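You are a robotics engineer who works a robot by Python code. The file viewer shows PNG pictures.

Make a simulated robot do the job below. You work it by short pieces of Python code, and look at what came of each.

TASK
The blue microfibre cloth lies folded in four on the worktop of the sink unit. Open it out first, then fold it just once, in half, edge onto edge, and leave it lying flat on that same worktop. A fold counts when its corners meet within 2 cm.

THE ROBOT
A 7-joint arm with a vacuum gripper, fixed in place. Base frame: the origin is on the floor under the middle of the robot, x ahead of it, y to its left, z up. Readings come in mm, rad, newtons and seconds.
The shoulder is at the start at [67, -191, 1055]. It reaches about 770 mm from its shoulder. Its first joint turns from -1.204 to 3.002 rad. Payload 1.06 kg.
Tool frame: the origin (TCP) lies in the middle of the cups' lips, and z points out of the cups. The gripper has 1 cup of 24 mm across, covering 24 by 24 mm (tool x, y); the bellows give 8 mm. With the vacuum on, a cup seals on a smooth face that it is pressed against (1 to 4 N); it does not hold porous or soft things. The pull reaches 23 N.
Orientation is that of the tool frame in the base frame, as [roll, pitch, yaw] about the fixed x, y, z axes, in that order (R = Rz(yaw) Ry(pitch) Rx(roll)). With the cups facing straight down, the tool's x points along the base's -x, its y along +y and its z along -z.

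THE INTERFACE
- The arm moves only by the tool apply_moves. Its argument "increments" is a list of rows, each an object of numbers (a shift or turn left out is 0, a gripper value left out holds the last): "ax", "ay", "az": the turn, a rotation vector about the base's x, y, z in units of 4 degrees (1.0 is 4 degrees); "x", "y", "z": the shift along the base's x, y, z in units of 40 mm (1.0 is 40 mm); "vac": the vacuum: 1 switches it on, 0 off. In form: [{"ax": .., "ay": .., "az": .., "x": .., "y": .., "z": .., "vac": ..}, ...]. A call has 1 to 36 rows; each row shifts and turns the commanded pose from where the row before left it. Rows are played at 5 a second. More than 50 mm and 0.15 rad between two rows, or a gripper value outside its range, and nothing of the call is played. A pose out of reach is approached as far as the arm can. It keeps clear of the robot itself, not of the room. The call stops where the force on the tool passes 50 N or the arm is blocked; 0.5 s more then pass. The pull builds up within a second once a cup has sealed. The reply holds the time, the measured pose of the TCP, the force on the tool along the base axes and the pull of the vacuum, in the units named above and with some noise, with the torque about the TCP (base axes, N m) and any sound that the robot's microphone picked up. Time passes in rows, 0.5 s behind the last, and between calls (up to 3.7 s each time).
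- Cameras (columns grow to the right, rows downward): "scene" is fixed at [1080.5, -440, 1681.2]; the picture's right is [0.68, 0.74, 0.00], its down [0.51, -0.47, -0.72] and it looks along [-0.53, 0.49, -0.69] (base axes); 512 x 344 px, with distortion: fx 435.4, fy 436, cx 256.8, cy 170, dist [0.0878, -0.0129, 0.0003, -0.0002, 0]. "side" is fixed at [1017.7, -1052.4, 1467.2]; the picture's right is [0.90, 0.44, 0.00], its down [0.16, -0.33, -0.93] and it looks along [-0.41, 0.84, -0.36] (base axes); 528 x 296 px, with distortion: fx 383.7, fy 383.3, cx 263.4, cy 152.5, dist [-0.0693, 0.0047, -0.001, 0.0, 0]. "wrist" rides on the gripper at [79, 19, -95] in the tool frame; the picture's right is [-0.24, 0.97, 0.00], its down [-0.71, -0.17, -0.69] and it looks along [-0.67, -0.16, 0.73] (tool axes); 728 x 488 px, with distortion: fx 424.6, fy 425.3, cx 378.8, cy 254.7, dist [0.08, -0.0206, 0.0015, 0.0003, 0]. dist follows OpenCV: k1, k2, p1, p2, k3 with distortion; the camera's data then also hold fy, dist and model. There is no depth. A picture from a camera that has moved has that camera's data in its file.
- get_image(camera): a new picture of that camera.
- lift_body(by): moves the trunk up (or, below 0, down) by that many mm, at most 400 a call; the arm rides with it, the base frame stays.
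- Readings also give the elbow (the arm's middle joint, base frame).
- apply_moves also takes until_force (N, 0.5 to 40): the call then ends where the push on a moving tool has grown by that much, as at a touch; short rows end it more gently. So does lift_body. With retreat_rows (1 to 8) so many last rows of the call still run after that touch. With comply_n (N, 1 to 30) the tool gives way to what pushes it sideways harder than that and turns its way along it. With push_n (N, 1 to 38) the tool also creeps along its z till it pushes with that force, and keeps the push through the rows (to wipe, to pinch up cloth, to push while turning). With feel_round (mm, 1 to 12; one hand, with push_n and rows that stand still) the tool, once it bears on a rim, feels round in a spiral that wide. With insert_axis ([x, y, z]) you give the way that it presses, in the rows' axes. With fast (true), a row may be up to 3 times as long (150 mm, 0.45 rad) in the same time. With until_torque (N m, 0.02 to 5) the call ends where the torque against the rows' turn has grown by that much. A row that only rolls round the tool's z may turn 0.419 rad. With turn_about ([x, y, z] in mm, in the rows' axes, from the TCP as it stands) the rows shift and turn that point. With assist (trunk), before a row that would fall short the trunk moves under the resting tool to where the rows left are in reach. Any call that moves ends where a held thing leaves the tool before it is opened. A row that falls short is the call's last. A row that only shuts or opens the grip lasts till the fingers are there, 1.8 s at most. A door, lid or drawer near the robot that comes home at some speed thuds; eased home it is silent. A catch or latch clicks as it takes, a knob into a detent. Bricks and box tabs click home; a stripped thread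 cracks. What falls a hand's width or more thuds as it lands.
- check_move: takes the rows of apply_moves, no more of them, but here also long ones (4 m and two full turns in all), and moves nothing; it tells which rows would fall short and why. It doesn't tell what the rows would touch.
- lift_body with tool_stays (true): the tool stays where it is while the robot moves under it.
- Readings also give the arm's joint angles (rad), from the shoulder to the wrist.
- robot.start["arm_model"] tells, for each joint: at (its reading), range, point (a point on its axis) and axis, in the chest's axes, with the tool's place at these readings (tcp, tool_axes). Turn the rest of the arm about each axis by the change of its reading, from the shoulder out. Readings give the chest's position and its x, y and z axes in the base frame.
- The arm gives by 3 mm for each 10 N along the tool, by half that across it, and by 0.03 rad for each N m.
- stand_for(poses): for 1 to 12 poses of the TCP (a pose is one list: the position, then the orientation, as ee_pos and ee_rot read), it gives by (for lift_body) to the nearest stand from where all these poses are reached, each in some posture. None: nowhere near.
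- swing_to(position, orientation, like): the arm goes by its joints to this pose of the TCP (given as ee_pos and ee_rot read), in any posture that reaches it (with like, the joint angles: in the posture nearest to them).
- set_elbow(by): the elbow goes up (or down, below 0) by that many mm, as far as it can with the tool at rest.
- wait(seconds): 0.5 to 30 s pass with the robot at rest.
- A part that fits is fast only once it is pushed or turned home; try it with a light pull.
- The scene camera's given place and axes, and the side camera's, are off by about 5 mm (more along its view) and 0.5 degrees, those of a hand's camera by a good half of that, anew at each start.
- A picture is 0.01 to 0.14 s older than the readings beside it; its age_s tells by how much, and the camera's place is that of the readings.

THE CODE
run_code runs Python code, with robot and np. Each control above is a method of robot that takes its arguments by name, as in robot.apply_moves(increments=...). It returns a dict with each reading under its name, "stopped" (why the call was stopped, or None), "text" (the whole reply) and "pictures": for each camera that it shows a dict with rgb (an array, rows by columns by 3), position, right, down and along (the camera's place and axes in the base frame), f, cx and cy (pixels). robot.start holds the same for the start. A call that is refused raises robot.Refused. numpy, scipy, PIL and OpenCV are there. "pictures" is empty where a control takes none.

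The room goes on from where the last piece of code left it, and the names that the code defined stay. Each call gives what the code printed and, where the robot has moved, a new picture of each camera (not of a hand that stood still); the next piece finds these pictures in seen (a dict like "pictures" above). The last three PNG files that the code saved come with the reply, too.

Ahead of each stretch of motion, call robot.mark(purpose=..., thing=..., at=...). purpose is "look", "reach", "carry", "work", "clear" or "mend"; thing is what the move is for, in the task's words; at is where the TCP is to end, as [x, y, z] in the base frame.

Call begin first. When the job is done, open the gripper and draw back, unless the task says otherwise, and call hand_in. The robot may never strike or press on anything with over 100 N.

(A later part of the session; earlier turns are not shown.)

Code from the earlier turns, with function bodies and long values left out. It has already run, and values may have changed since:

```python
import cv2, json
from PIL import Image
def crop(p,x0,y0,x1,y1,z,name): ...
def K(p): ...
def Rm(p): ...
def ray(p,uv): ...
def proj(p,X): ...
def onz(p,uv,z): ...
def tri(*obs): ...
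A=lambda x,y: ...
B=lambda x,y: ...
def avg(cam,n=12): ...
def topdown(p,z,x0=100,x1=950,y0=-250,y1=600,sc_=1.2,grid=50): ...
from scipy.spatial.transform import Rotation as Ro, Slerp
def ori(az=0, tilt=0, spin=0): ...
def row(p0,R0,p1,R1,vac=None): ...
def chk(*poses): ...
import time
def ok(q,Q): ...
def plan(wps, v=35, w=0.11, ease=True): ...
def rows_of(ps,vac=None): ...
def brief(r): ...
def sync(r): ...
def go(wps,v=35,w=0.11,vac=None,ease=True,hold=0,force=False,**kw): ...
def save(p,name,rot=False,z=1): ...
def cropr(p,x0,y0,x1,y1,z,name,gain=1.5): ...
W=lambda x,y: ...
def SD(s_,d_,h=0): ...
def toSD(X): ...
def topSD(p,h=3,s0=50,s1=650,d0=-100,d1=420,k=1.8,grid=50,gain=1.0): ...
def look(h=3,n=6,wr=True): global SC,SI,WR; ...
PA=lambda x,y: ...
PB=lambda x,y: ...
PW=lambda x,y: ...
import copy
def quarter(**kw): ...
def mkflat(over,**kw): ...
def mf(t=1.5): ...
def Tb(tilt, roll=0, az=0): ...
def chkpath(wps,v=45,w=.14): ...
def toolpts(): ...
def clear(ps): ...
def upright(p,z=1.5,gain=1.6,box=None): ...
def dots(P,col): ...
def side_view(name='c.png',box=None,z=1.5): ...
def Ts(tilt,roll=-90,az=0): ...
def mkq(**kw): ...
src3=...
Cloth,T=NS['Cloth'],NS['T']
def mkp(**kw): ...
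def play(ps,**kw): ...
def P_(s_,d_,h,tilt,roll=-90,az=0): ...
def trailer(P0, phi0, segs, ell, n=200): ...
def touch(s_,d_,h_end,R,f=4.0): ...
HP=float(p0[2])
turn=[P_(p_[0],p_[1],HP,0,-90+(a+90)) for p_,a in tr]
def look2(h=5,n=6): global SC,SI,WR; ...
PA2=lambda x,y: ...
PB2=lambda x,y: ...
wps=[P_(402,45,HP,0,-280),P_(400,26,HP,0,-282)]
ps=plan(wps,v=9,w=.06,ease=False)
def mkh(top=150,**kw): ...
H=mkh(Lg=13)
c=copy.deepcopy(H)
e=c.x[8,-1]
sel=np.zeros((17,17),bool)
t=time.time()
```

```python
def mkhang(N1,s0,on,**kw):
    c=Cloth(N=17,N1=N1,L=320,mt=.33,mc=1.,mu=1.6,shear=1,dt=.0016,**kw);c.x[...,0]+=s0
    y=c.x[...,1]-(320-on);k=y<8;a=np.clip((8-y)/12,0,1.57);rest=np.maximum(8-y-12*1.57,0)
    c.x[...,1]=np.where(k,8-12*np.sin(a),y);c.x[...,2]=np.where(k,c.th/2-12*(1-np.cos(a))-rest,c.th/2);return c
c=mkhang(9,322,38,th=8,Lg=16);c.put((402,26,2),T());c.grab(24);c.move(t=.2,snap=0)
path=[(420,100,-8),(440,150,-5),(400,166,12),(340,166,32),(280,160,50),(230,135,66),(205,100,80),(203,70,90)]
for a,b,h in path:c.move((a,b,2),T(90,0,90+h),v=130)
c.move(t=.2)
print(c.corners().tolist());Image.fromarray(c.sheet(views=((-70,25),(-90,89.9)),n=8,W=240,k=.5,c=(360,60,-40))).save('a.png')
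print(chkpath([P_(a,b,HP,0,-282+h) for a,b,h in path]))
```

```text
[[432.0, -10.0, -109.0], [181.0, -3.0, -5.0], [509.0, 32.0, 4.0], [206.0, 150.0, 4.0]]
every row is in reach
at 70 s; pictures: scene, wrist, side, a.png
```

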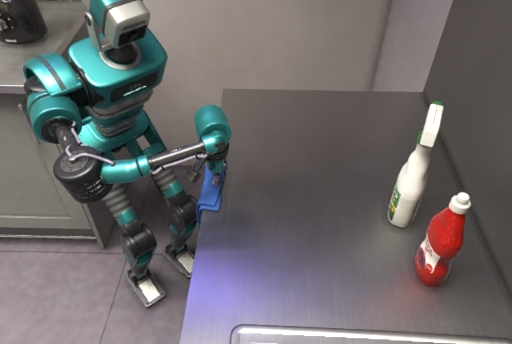

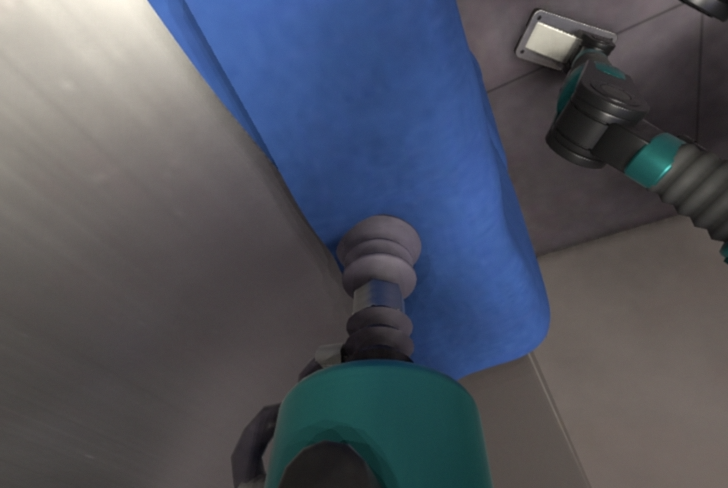

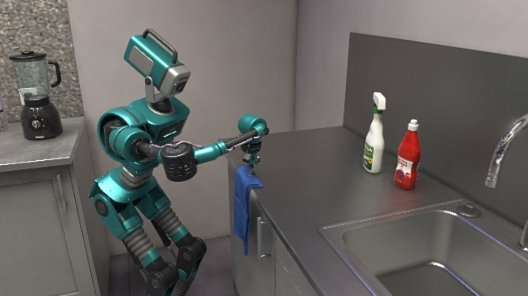

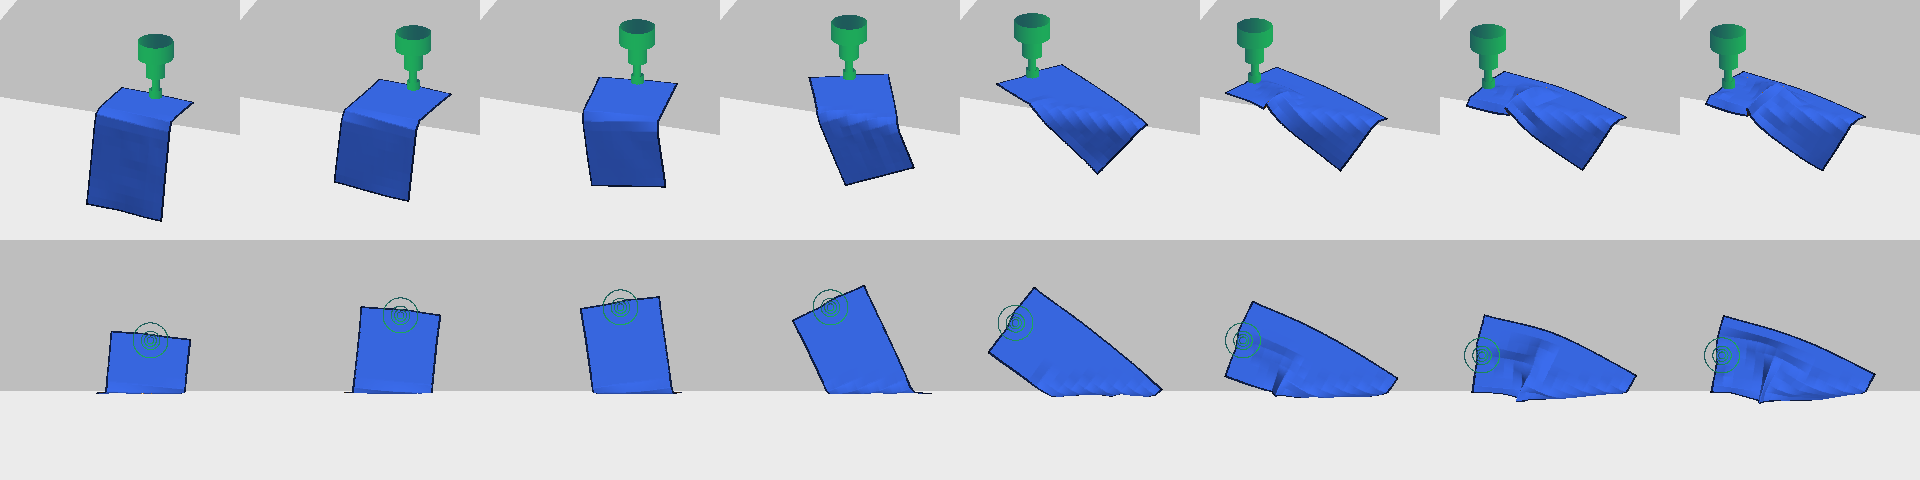

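```python
c=mkhang(9,322,38,th=8,Lg=16);c.put((402,18,2),T());print(c.grab(10));c.move(t=.2,snap=0)
path=[(410,90),(425,160),(435,225),(425,275),(370,280),(310,258),(258,215),(225,160),(212,105)]
for a,b in path:
    c.move((a,b,2),v=140);u=c.x[4,-1]-c.x[4,4];print(a,b,round(np.degrees(np.arctan2(u[1],u[0]))-90))
c.move(t=.2)
print(c.corners().tolist());Image.fromarray(c.sheet(views=((-70,25),(-90,89.9)),n=9,W=213,k=.45,c=(360,100,-20))).save('a.png')
```

```text
1
410 90 -1
425 160 -3
435 225 -3
425 275 0
370 280 13
310 258 27
258 215 42
225 160 55
212 105 65
[[448.0, -4.0, -96.0], [160.0, 41.0, 4.0], [518.0, 47.0, 4.0], [228.0, 186.0, 4.0]]
at 70 s; pictures: a.png
```

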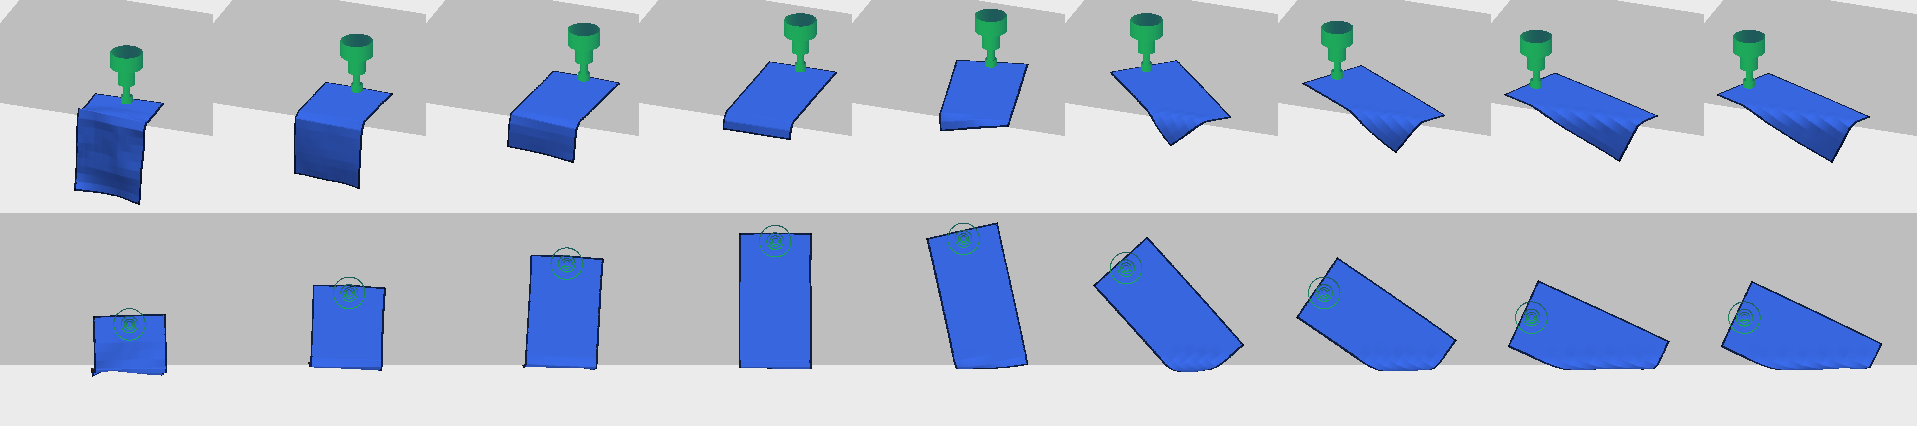

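```python
def L_(s_,d_,h,tilt,roll,az=0):
    # pose with the cup's lowest lip point at (s,d,h)
    a=np.radians(az);t=np.radians(tilt);u=np.array([-np.sin(a),np.cos(a)])*12*np.cos(t)
    return P_(s_+u[0],d_+u[1],h+12*np.sin(t),tilt,roll,az)
RL=-279
wps=[L_(403,60,HP,0,RL),L_(408,140,HP,0,RL),L_(412,190,HP,20,RL),L_(415,250,HP,38,RL),L_(415,308,HP,56,RL)]
ps=plan(wps,v=22,w=.1);print(len(ps),clear(ps[-3:]))
arc=[L_(415-215*np.sin(np.radians(a))-a*.1,93+215*np.cos(np.radians(a)),HP,t,RL,a) for a,t in((15,54),(30,48),(45,40),(60,28),(75,14),(90,0))]
print(chkpath(wps+arc))
robot.mark(purpose='carry',thing='blue microfibre cloth, back onto the worktop',at=ps[-1][0].tolist())
r=play(ps);mf(.6)
look(6)
```

```text
17 (1.3, 0, [0.0, 12.0, 0.0])
every row is in reach
{'stopped': None, 'time_s': 73.6, 'ee_pos': [669.9, 196.9, 921.8], 'ee_rot': [-2.169, 0.133, -0.874], 'contact_force': [-0.3, -0.3, 6.1], 'pull': 0.1, 'joint angles': [1.915, -0.243, -1.176, 0.389, -1.763, 0.625, 1.401], 'elbow': [351.4, -91.1, 1022.1]}
  > joints allow a turn about the tool's z of: [1.571, -4.363]
at [415.8 313.8  11.8]
[415.8 314.1  11.4] ['mean force: [-0.82, -0.98, 4.03]'] pull 0.1
at 74 s; pictures: scene, wrist, side, a.png, b.png, c.png
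```

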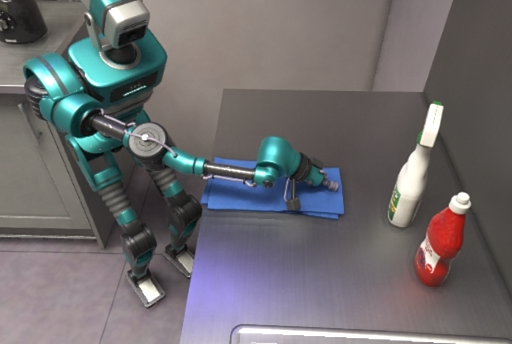

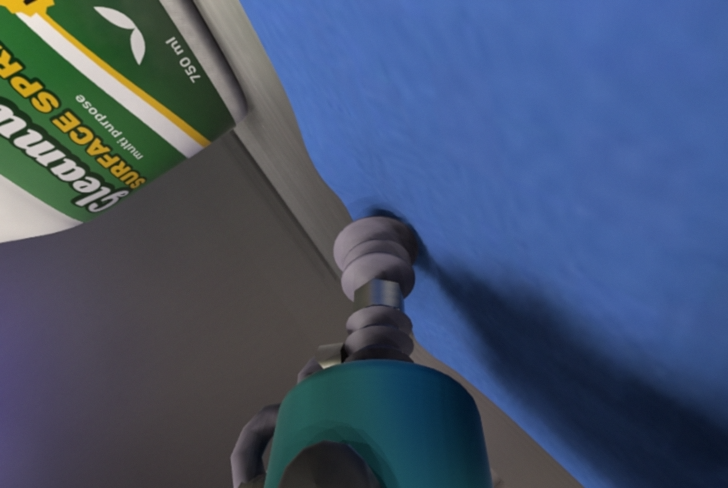

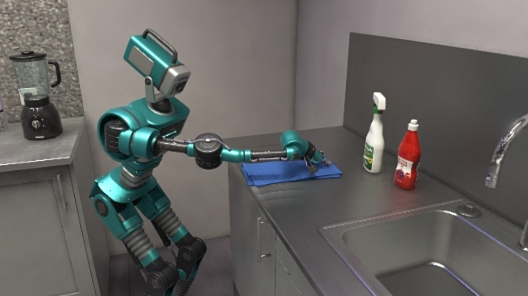

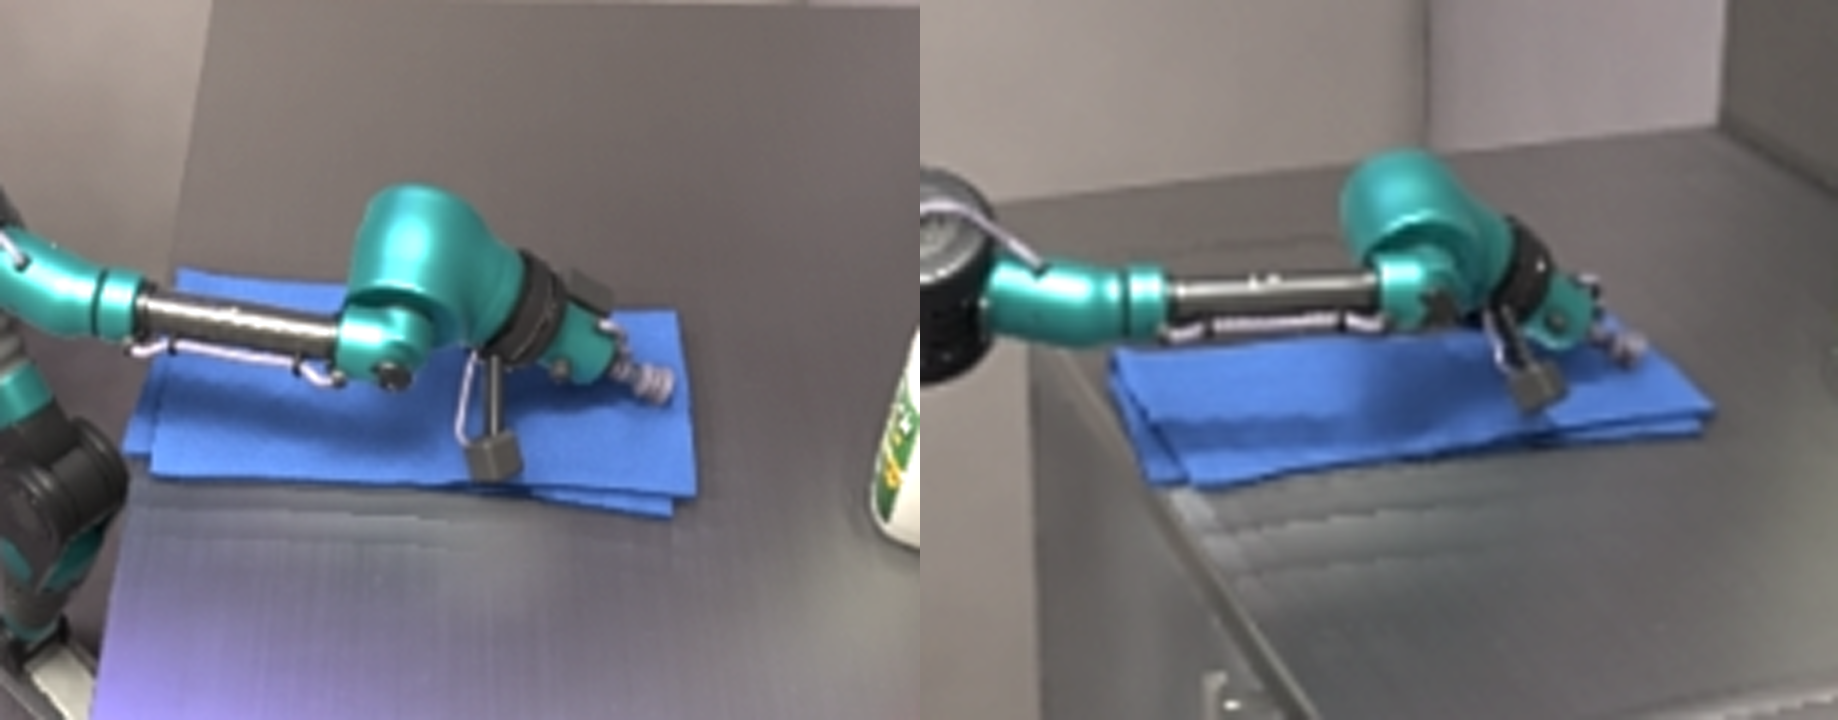

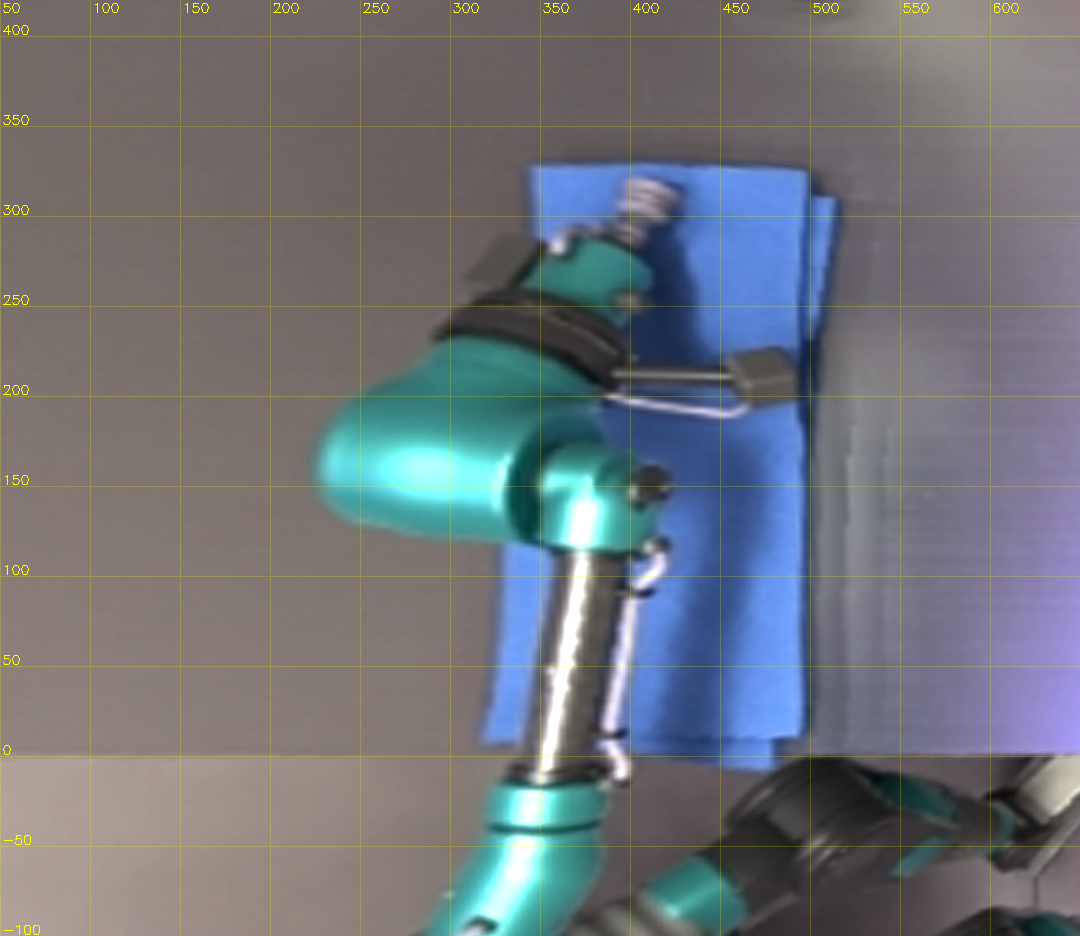

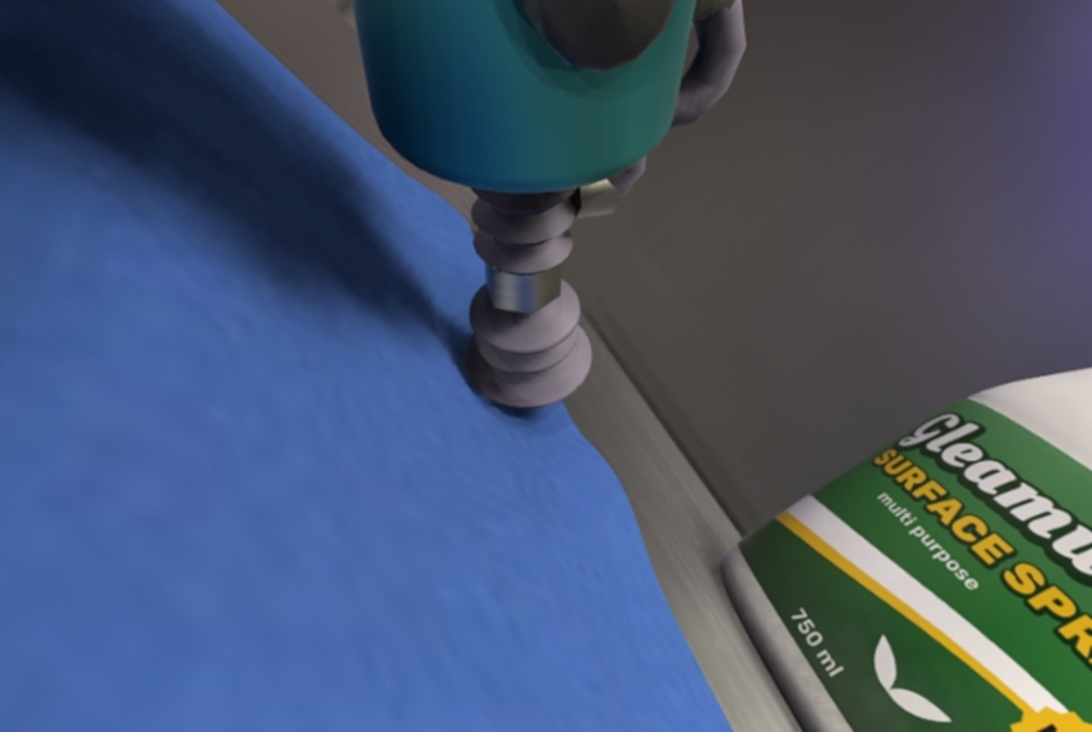

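```python
def mkh2(**kw):
    # fold toward the front, lower layer bare at the far-left corner
    c=Cloth(N=17,L=320,th=4.4,mt=.32,mc=1.,mu=1.6,shear=1,dt=.0014,**kw)
    a=np.radians(2.7);R2=np.array([[np.cos(a),-np.sin(a)],[np.sin(a),np.cos(a)]])
    c.x[...,:2]=(c.x[...,:2]-160)@R2.T*np.array([1,1]);c.x[...,:2]=(c.uv-160)@R2
    c.fold(1,0,6,-1);c.x[...,0]+=360;c.x[...,1]+=5;c.move(t=.4,snap=0);return c
H=mkh2(Lg=12);print(H.corners().tolist(),H.x[...,2].max())
outs=[]
for idx in ([0,1],[3,4]):
    c=copy.deepcopy(H);e=c.x[idx,-1].mean(0);c.put((e[0],e[1],2),T());sel=np.zeros((17,17),bool);sel[idx,-1]=True;print(c.grab(22,sel));c.frames=[]
    c.move((e[0]+50,90,2),v=100);c.move((e[0]+80,40,2),v=80);c.move((300,12,2),v=80);c.move(t=.8);c.move((310,80,2),v=100);c.move((320,160,2),v=150);c.move((330,240,2),v=150);c.move((340,320,2),v=150)
    print(c.corners().tolist());outs.append(c.sheet(views=((-70,25),(-90,89.9)),n=8,W=240,k=.45,c=(330,70,-60)))
Image.fromarray(np.vstack(outs)).save('a.png')
```

```text
[[197.0, 159.0, 7.0], [206.0, 171.0, 2.0], [517.0, 165.0, 4.0], [525.0, 159.0, 2.0]] 18.522614342308422
2
[[117.0, 85.0, 2.0], [330.0, 320.0, 2.0], [351.0, -9.0, -132.0], [569.0, 105.0, 2.0]]
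2
[[134.0, 61.0, 2.0], [277.0, 348.0, 2.0], [420.0, -5.0, -83.0], [563.0, 204.0, 2.0]]
at 74 s; pictures: a.png
```

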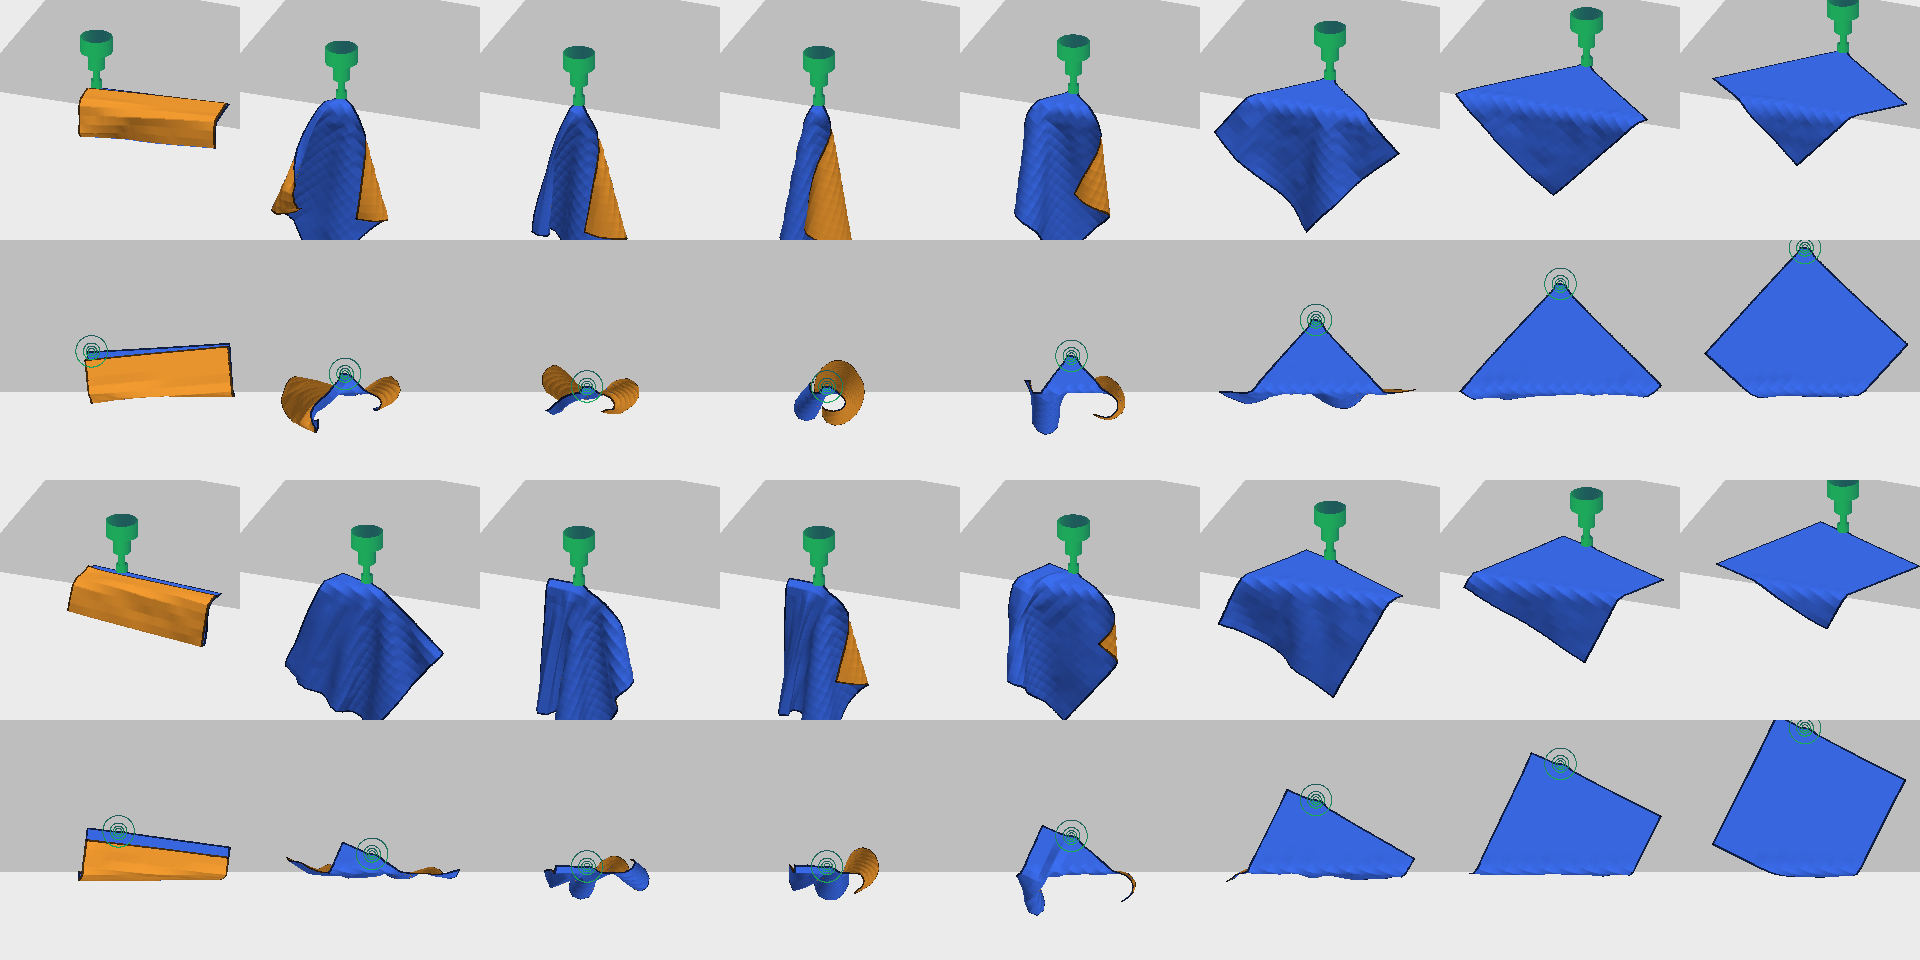

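```python
src4=src3.replace("if s.pin is not None: Z[s.pin[0]]=s.pin[1]@Rm.T+p","""if s.pin is not None:
            tg=s.pin[1]@Rm.T+p;s.F.append(nrm((tg-Z[s.pin[0]]).sum(0)[:2])/(9810*dt*dt*M));Z[s.pin[0]]=tg""").replace("s.frames=[];s.t=0","s.frames=[];s.t=0;s.F=[]")
NS={};exec(src4,NS);Cloth,T=NS['Cloth'],NS['T']
H=mkh2(Lg=12)
outs=[]
for name,rot,path in (('along',0,[(280,170,0),(340,165,-20),(370,130,-45),(360,80,-60),(340,40,-55),(330,14,-45)]),('diag',-64,[(330,200,0),(330,140,0),(330,90,0),(330,60,0),(330,35,5),(330,14,15)])):
    c=copy.deepcopy(H);e=c.x[0,-1].copy()
    if rot:
        c.x=Ro.from_euler('z',rot,degrees=True).apply((c.x-e*[1,1,0]).reshape(-1,3)).reshape(17,17,3)+[330,365,0]
    else:c.x[...,0]+=15
    e=c.x[[0,1],-1].mean(0);c.put((e[0],e[1],2),T());sel=np.zeros((17,17),bool);sel[[0,1],-1]=True;c.grab(22,sel);c.frames=[]
    for a,b,h in path:c.move((a,b,2),T(90,0,90+h),v=110)
    c.move(t=.6);c.move((330,100,2),v=120);c.move((330,200,2),v=160);c.move((330,310,2),v=160)
    print(name,c.corners().tolist(),'peak pin force / weight',np.convolve(c.F,np.ones(10)/10).max().round(2));outs.append(c.sheet(views=((-70,25),(-90,89.9)),n=10,W=192,k=.36,c=(330,70,-60)))
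Image.fromarray(np.vstack(outs)).save('a.png')
```

```text
along [[103.0, 79.0, 2.0], [323.0, 317.0, 2.0], [337.0, -8.0, -142.0], [554.0, 90.0, 2.0]] peak pin force / weight 3.82
diag [[101.0, 80.0, 2.0], [324.0, 318.0, 2.0], [334.0, -9.0, -143.0], [553.0, 90.0, 2.0]] peak pin force / weight 3.36
at 74 s; pictures: a.png
```

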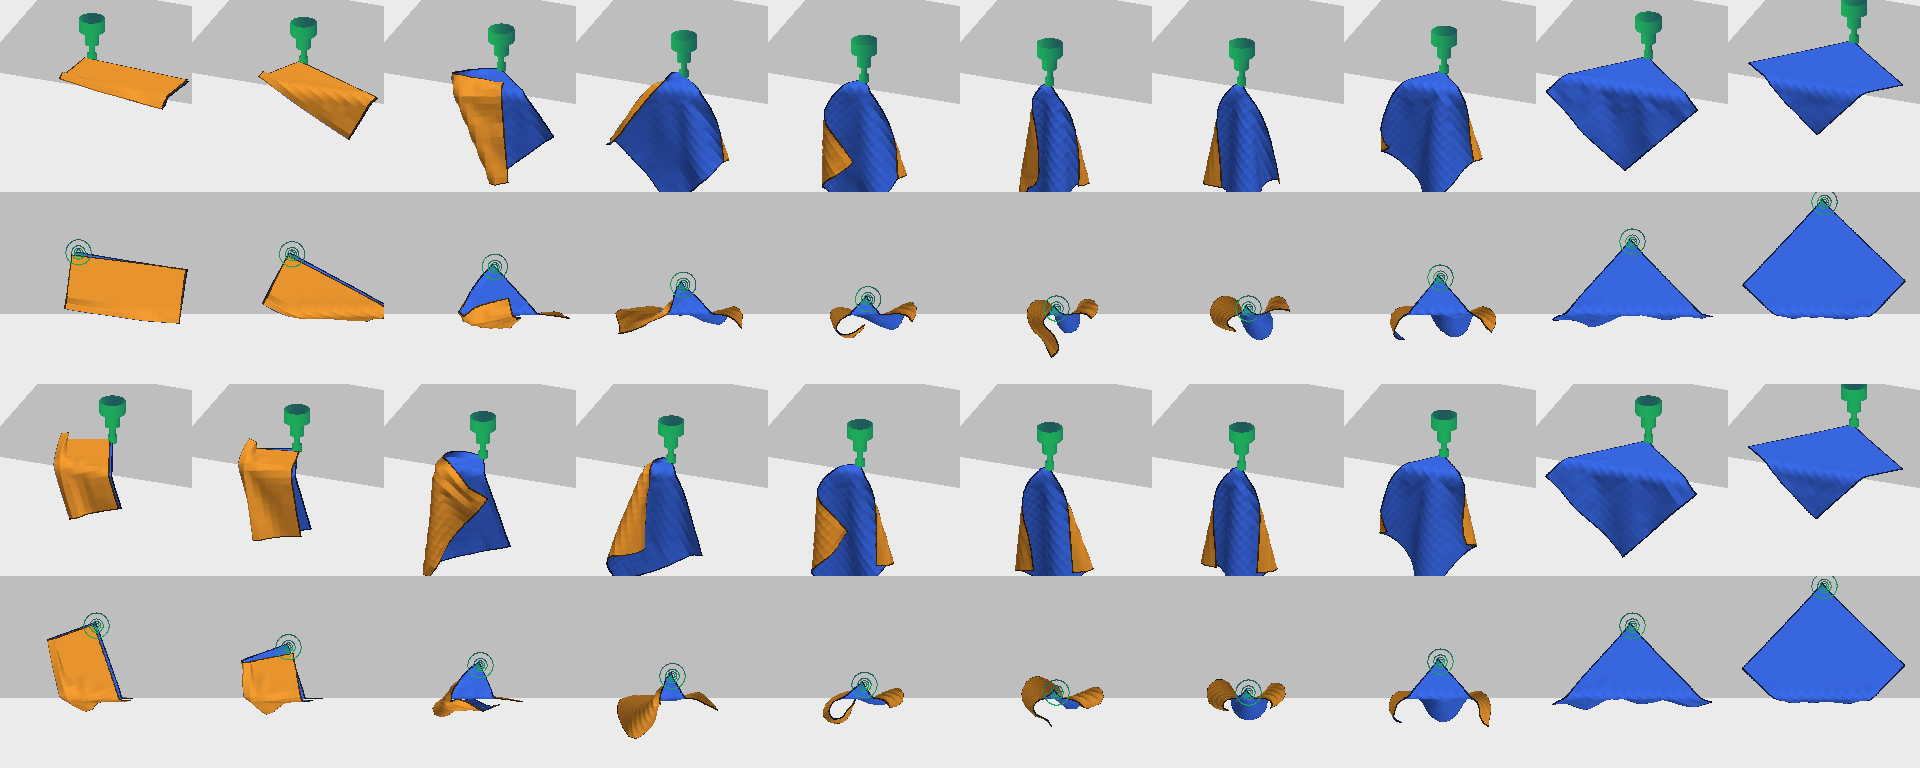

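```python
tr=trailer((415,308),90,[(30,-15),(30,-20),(32,-35)],215)
arc=[L_(p_[0],p_[1],HP+1,np.interp(a-90,[0,15,30,45,60,75,88],[56,53,46,37,24,10,0]),RL,a-90) for p_,a in tr]
print([(p_.round().tolist(),round(a)) for p_,a in tr[4::5]])
ps=plan(arc,v=22,w=.12);print(len(ps),clear(ps[:5]))
robot.mark(purpose='carry',thing='blue microfibre cloth, fold toward the edge',at=ps[-1][0].tolist())
r=play(ps)
look(6)
```

```text
[([360.0, 293.0], 105), ([311.0, 265.0], 120), ([273.0, 223.0], 135), ([247.0, 172.0], 150), ([240.0, 110.0], 166), ([251.0, 49.0], 182)]
19 (2.3, 0, [0.0, 12.0, 0.0])
{'stopped': None, 'time_s': 78.5, 'ee_pos': [358.7, 130.1, 911.9], 'ee_rot': [3.135, -0.002, 0.667], 'contact_force': [-0.6, 1.7, 3.1], 'pull': 0.1, 'joint angles': [2.072, -0.056, -1.428, 1.44, -1.609, 1.716, 0.826], 'elbow': [365.7, -144.7, 1058.2]}
  > joints allow a turn about the tool's z of: [2.094, -3.84]
at [243.   46.5   1.9]
at 79 s; pictures: scene, wrist, side, a.png, b.png, c.png
```

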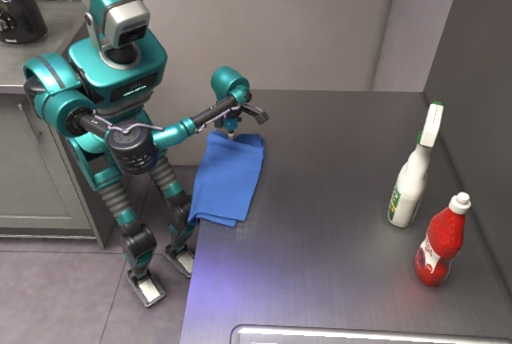

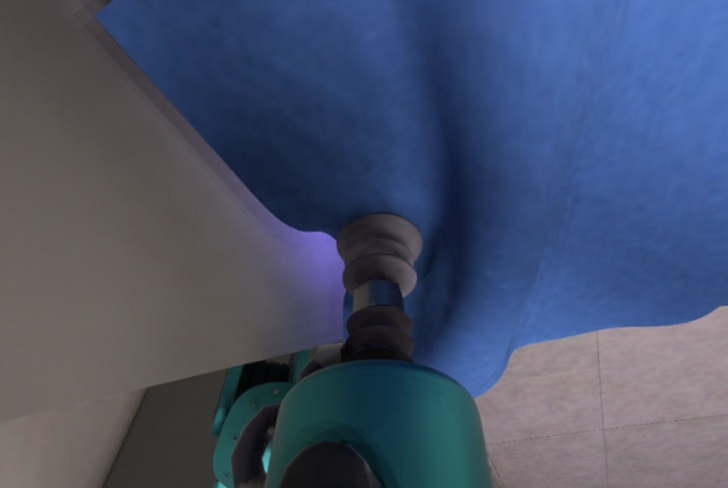

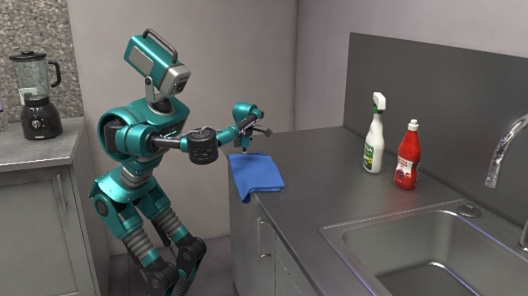

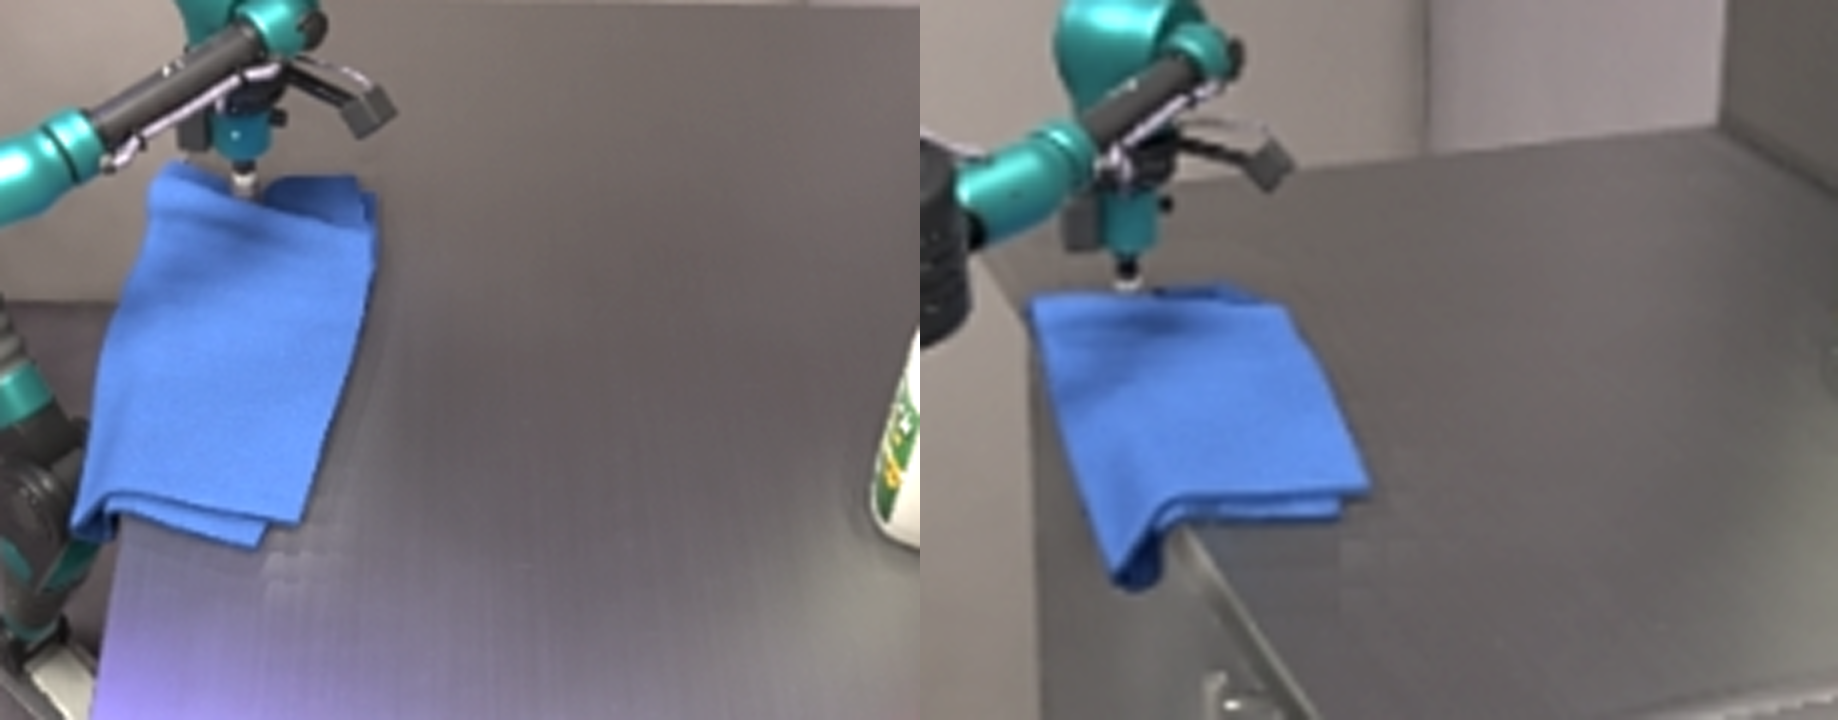

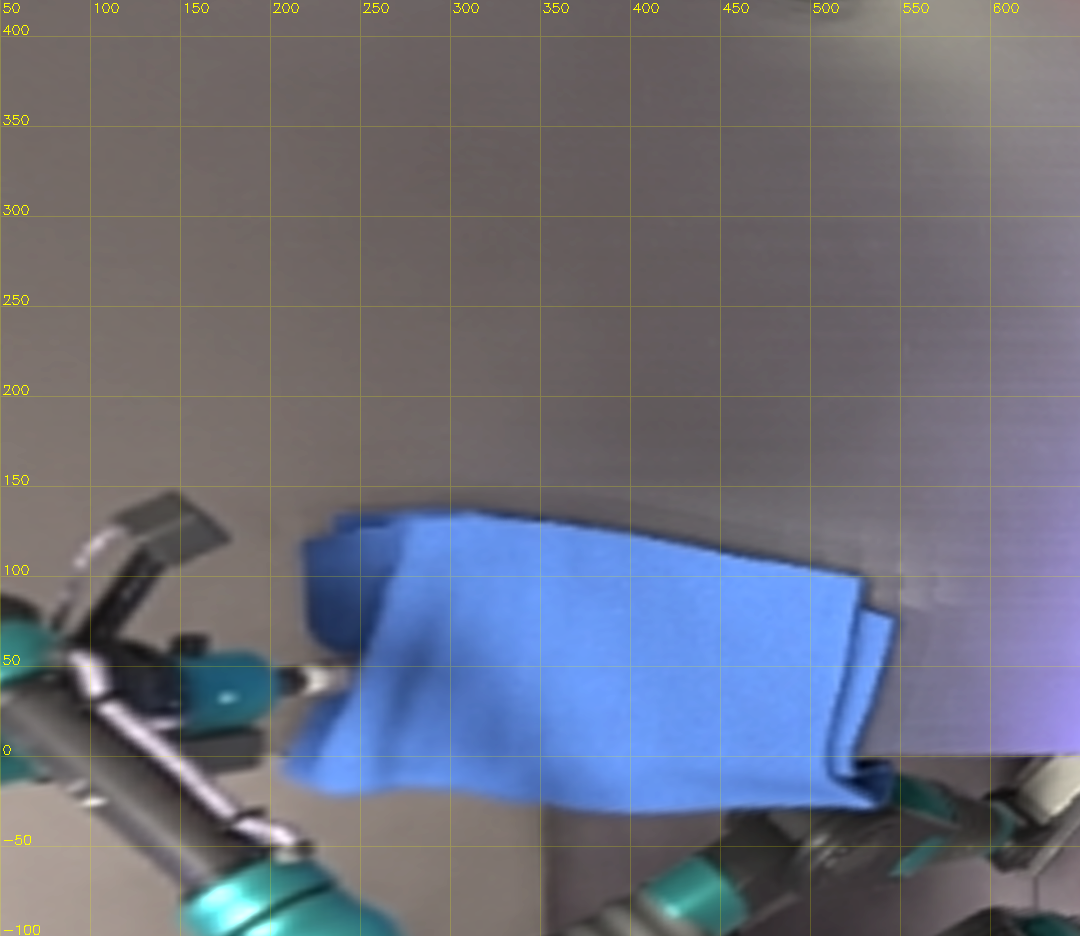

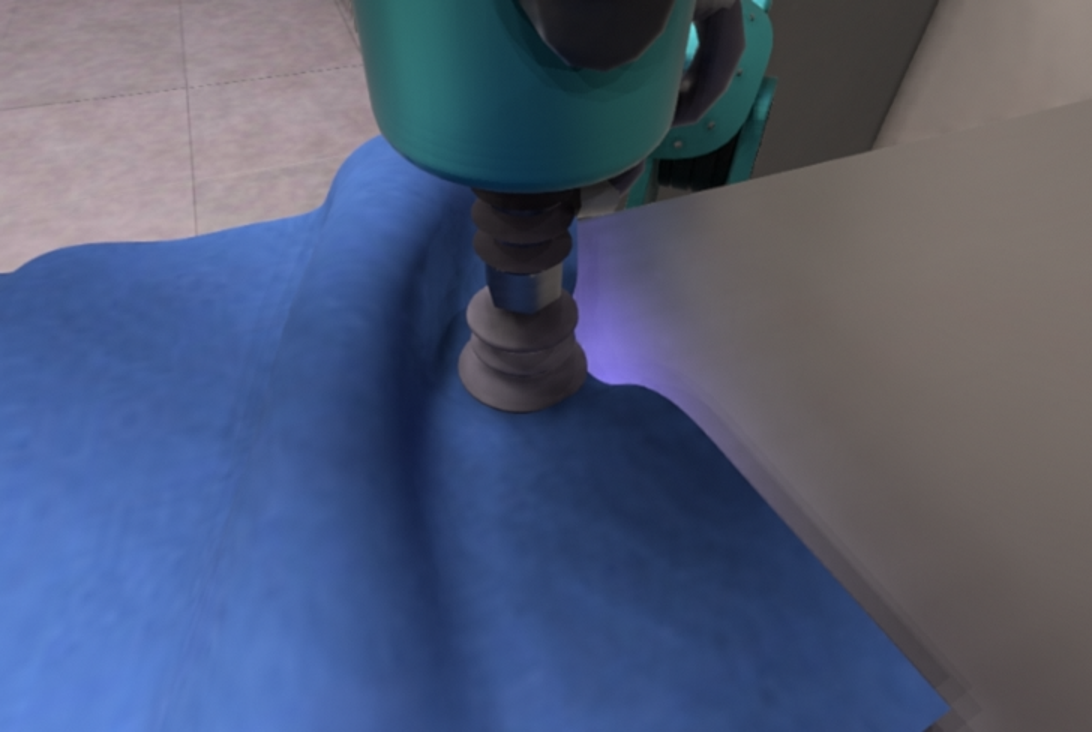

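```python
wps=[P_(222,66,HP,0,RL,82),P_(196,102,HP,0,RL,70)]
ps=plan(wps,v=16,w=.1);print(len(ps))
robot.mark(purpose='carry',thing='blue microfibre cloth, further onto the worktop',at=ps[-1][0].tolist())
r=play(ps)
look(4)
```

```text
6
{'stopped': None, 'time_s': 80.2, 'ee_pos': [365.2, 199.3, 908.9], 'ee_rot': [3.138, 0.003, 0.284], 'contact_force': [-0.1, -1.3, 4.1], 'pull': 0.0, 'joint angles': [2.086, -0.29, -1.435, 1.108, -1.632, 1.695, 1.11], 'elbow': [349.3, -76.7, 1061.4]}
  > joints allow a turn about the tool's z of: [1.92, -4.014]
at [198.6 100.1  -1.1]
at 80 s; pictures: scene, wrist, side, a.png, b.png, c.png
```

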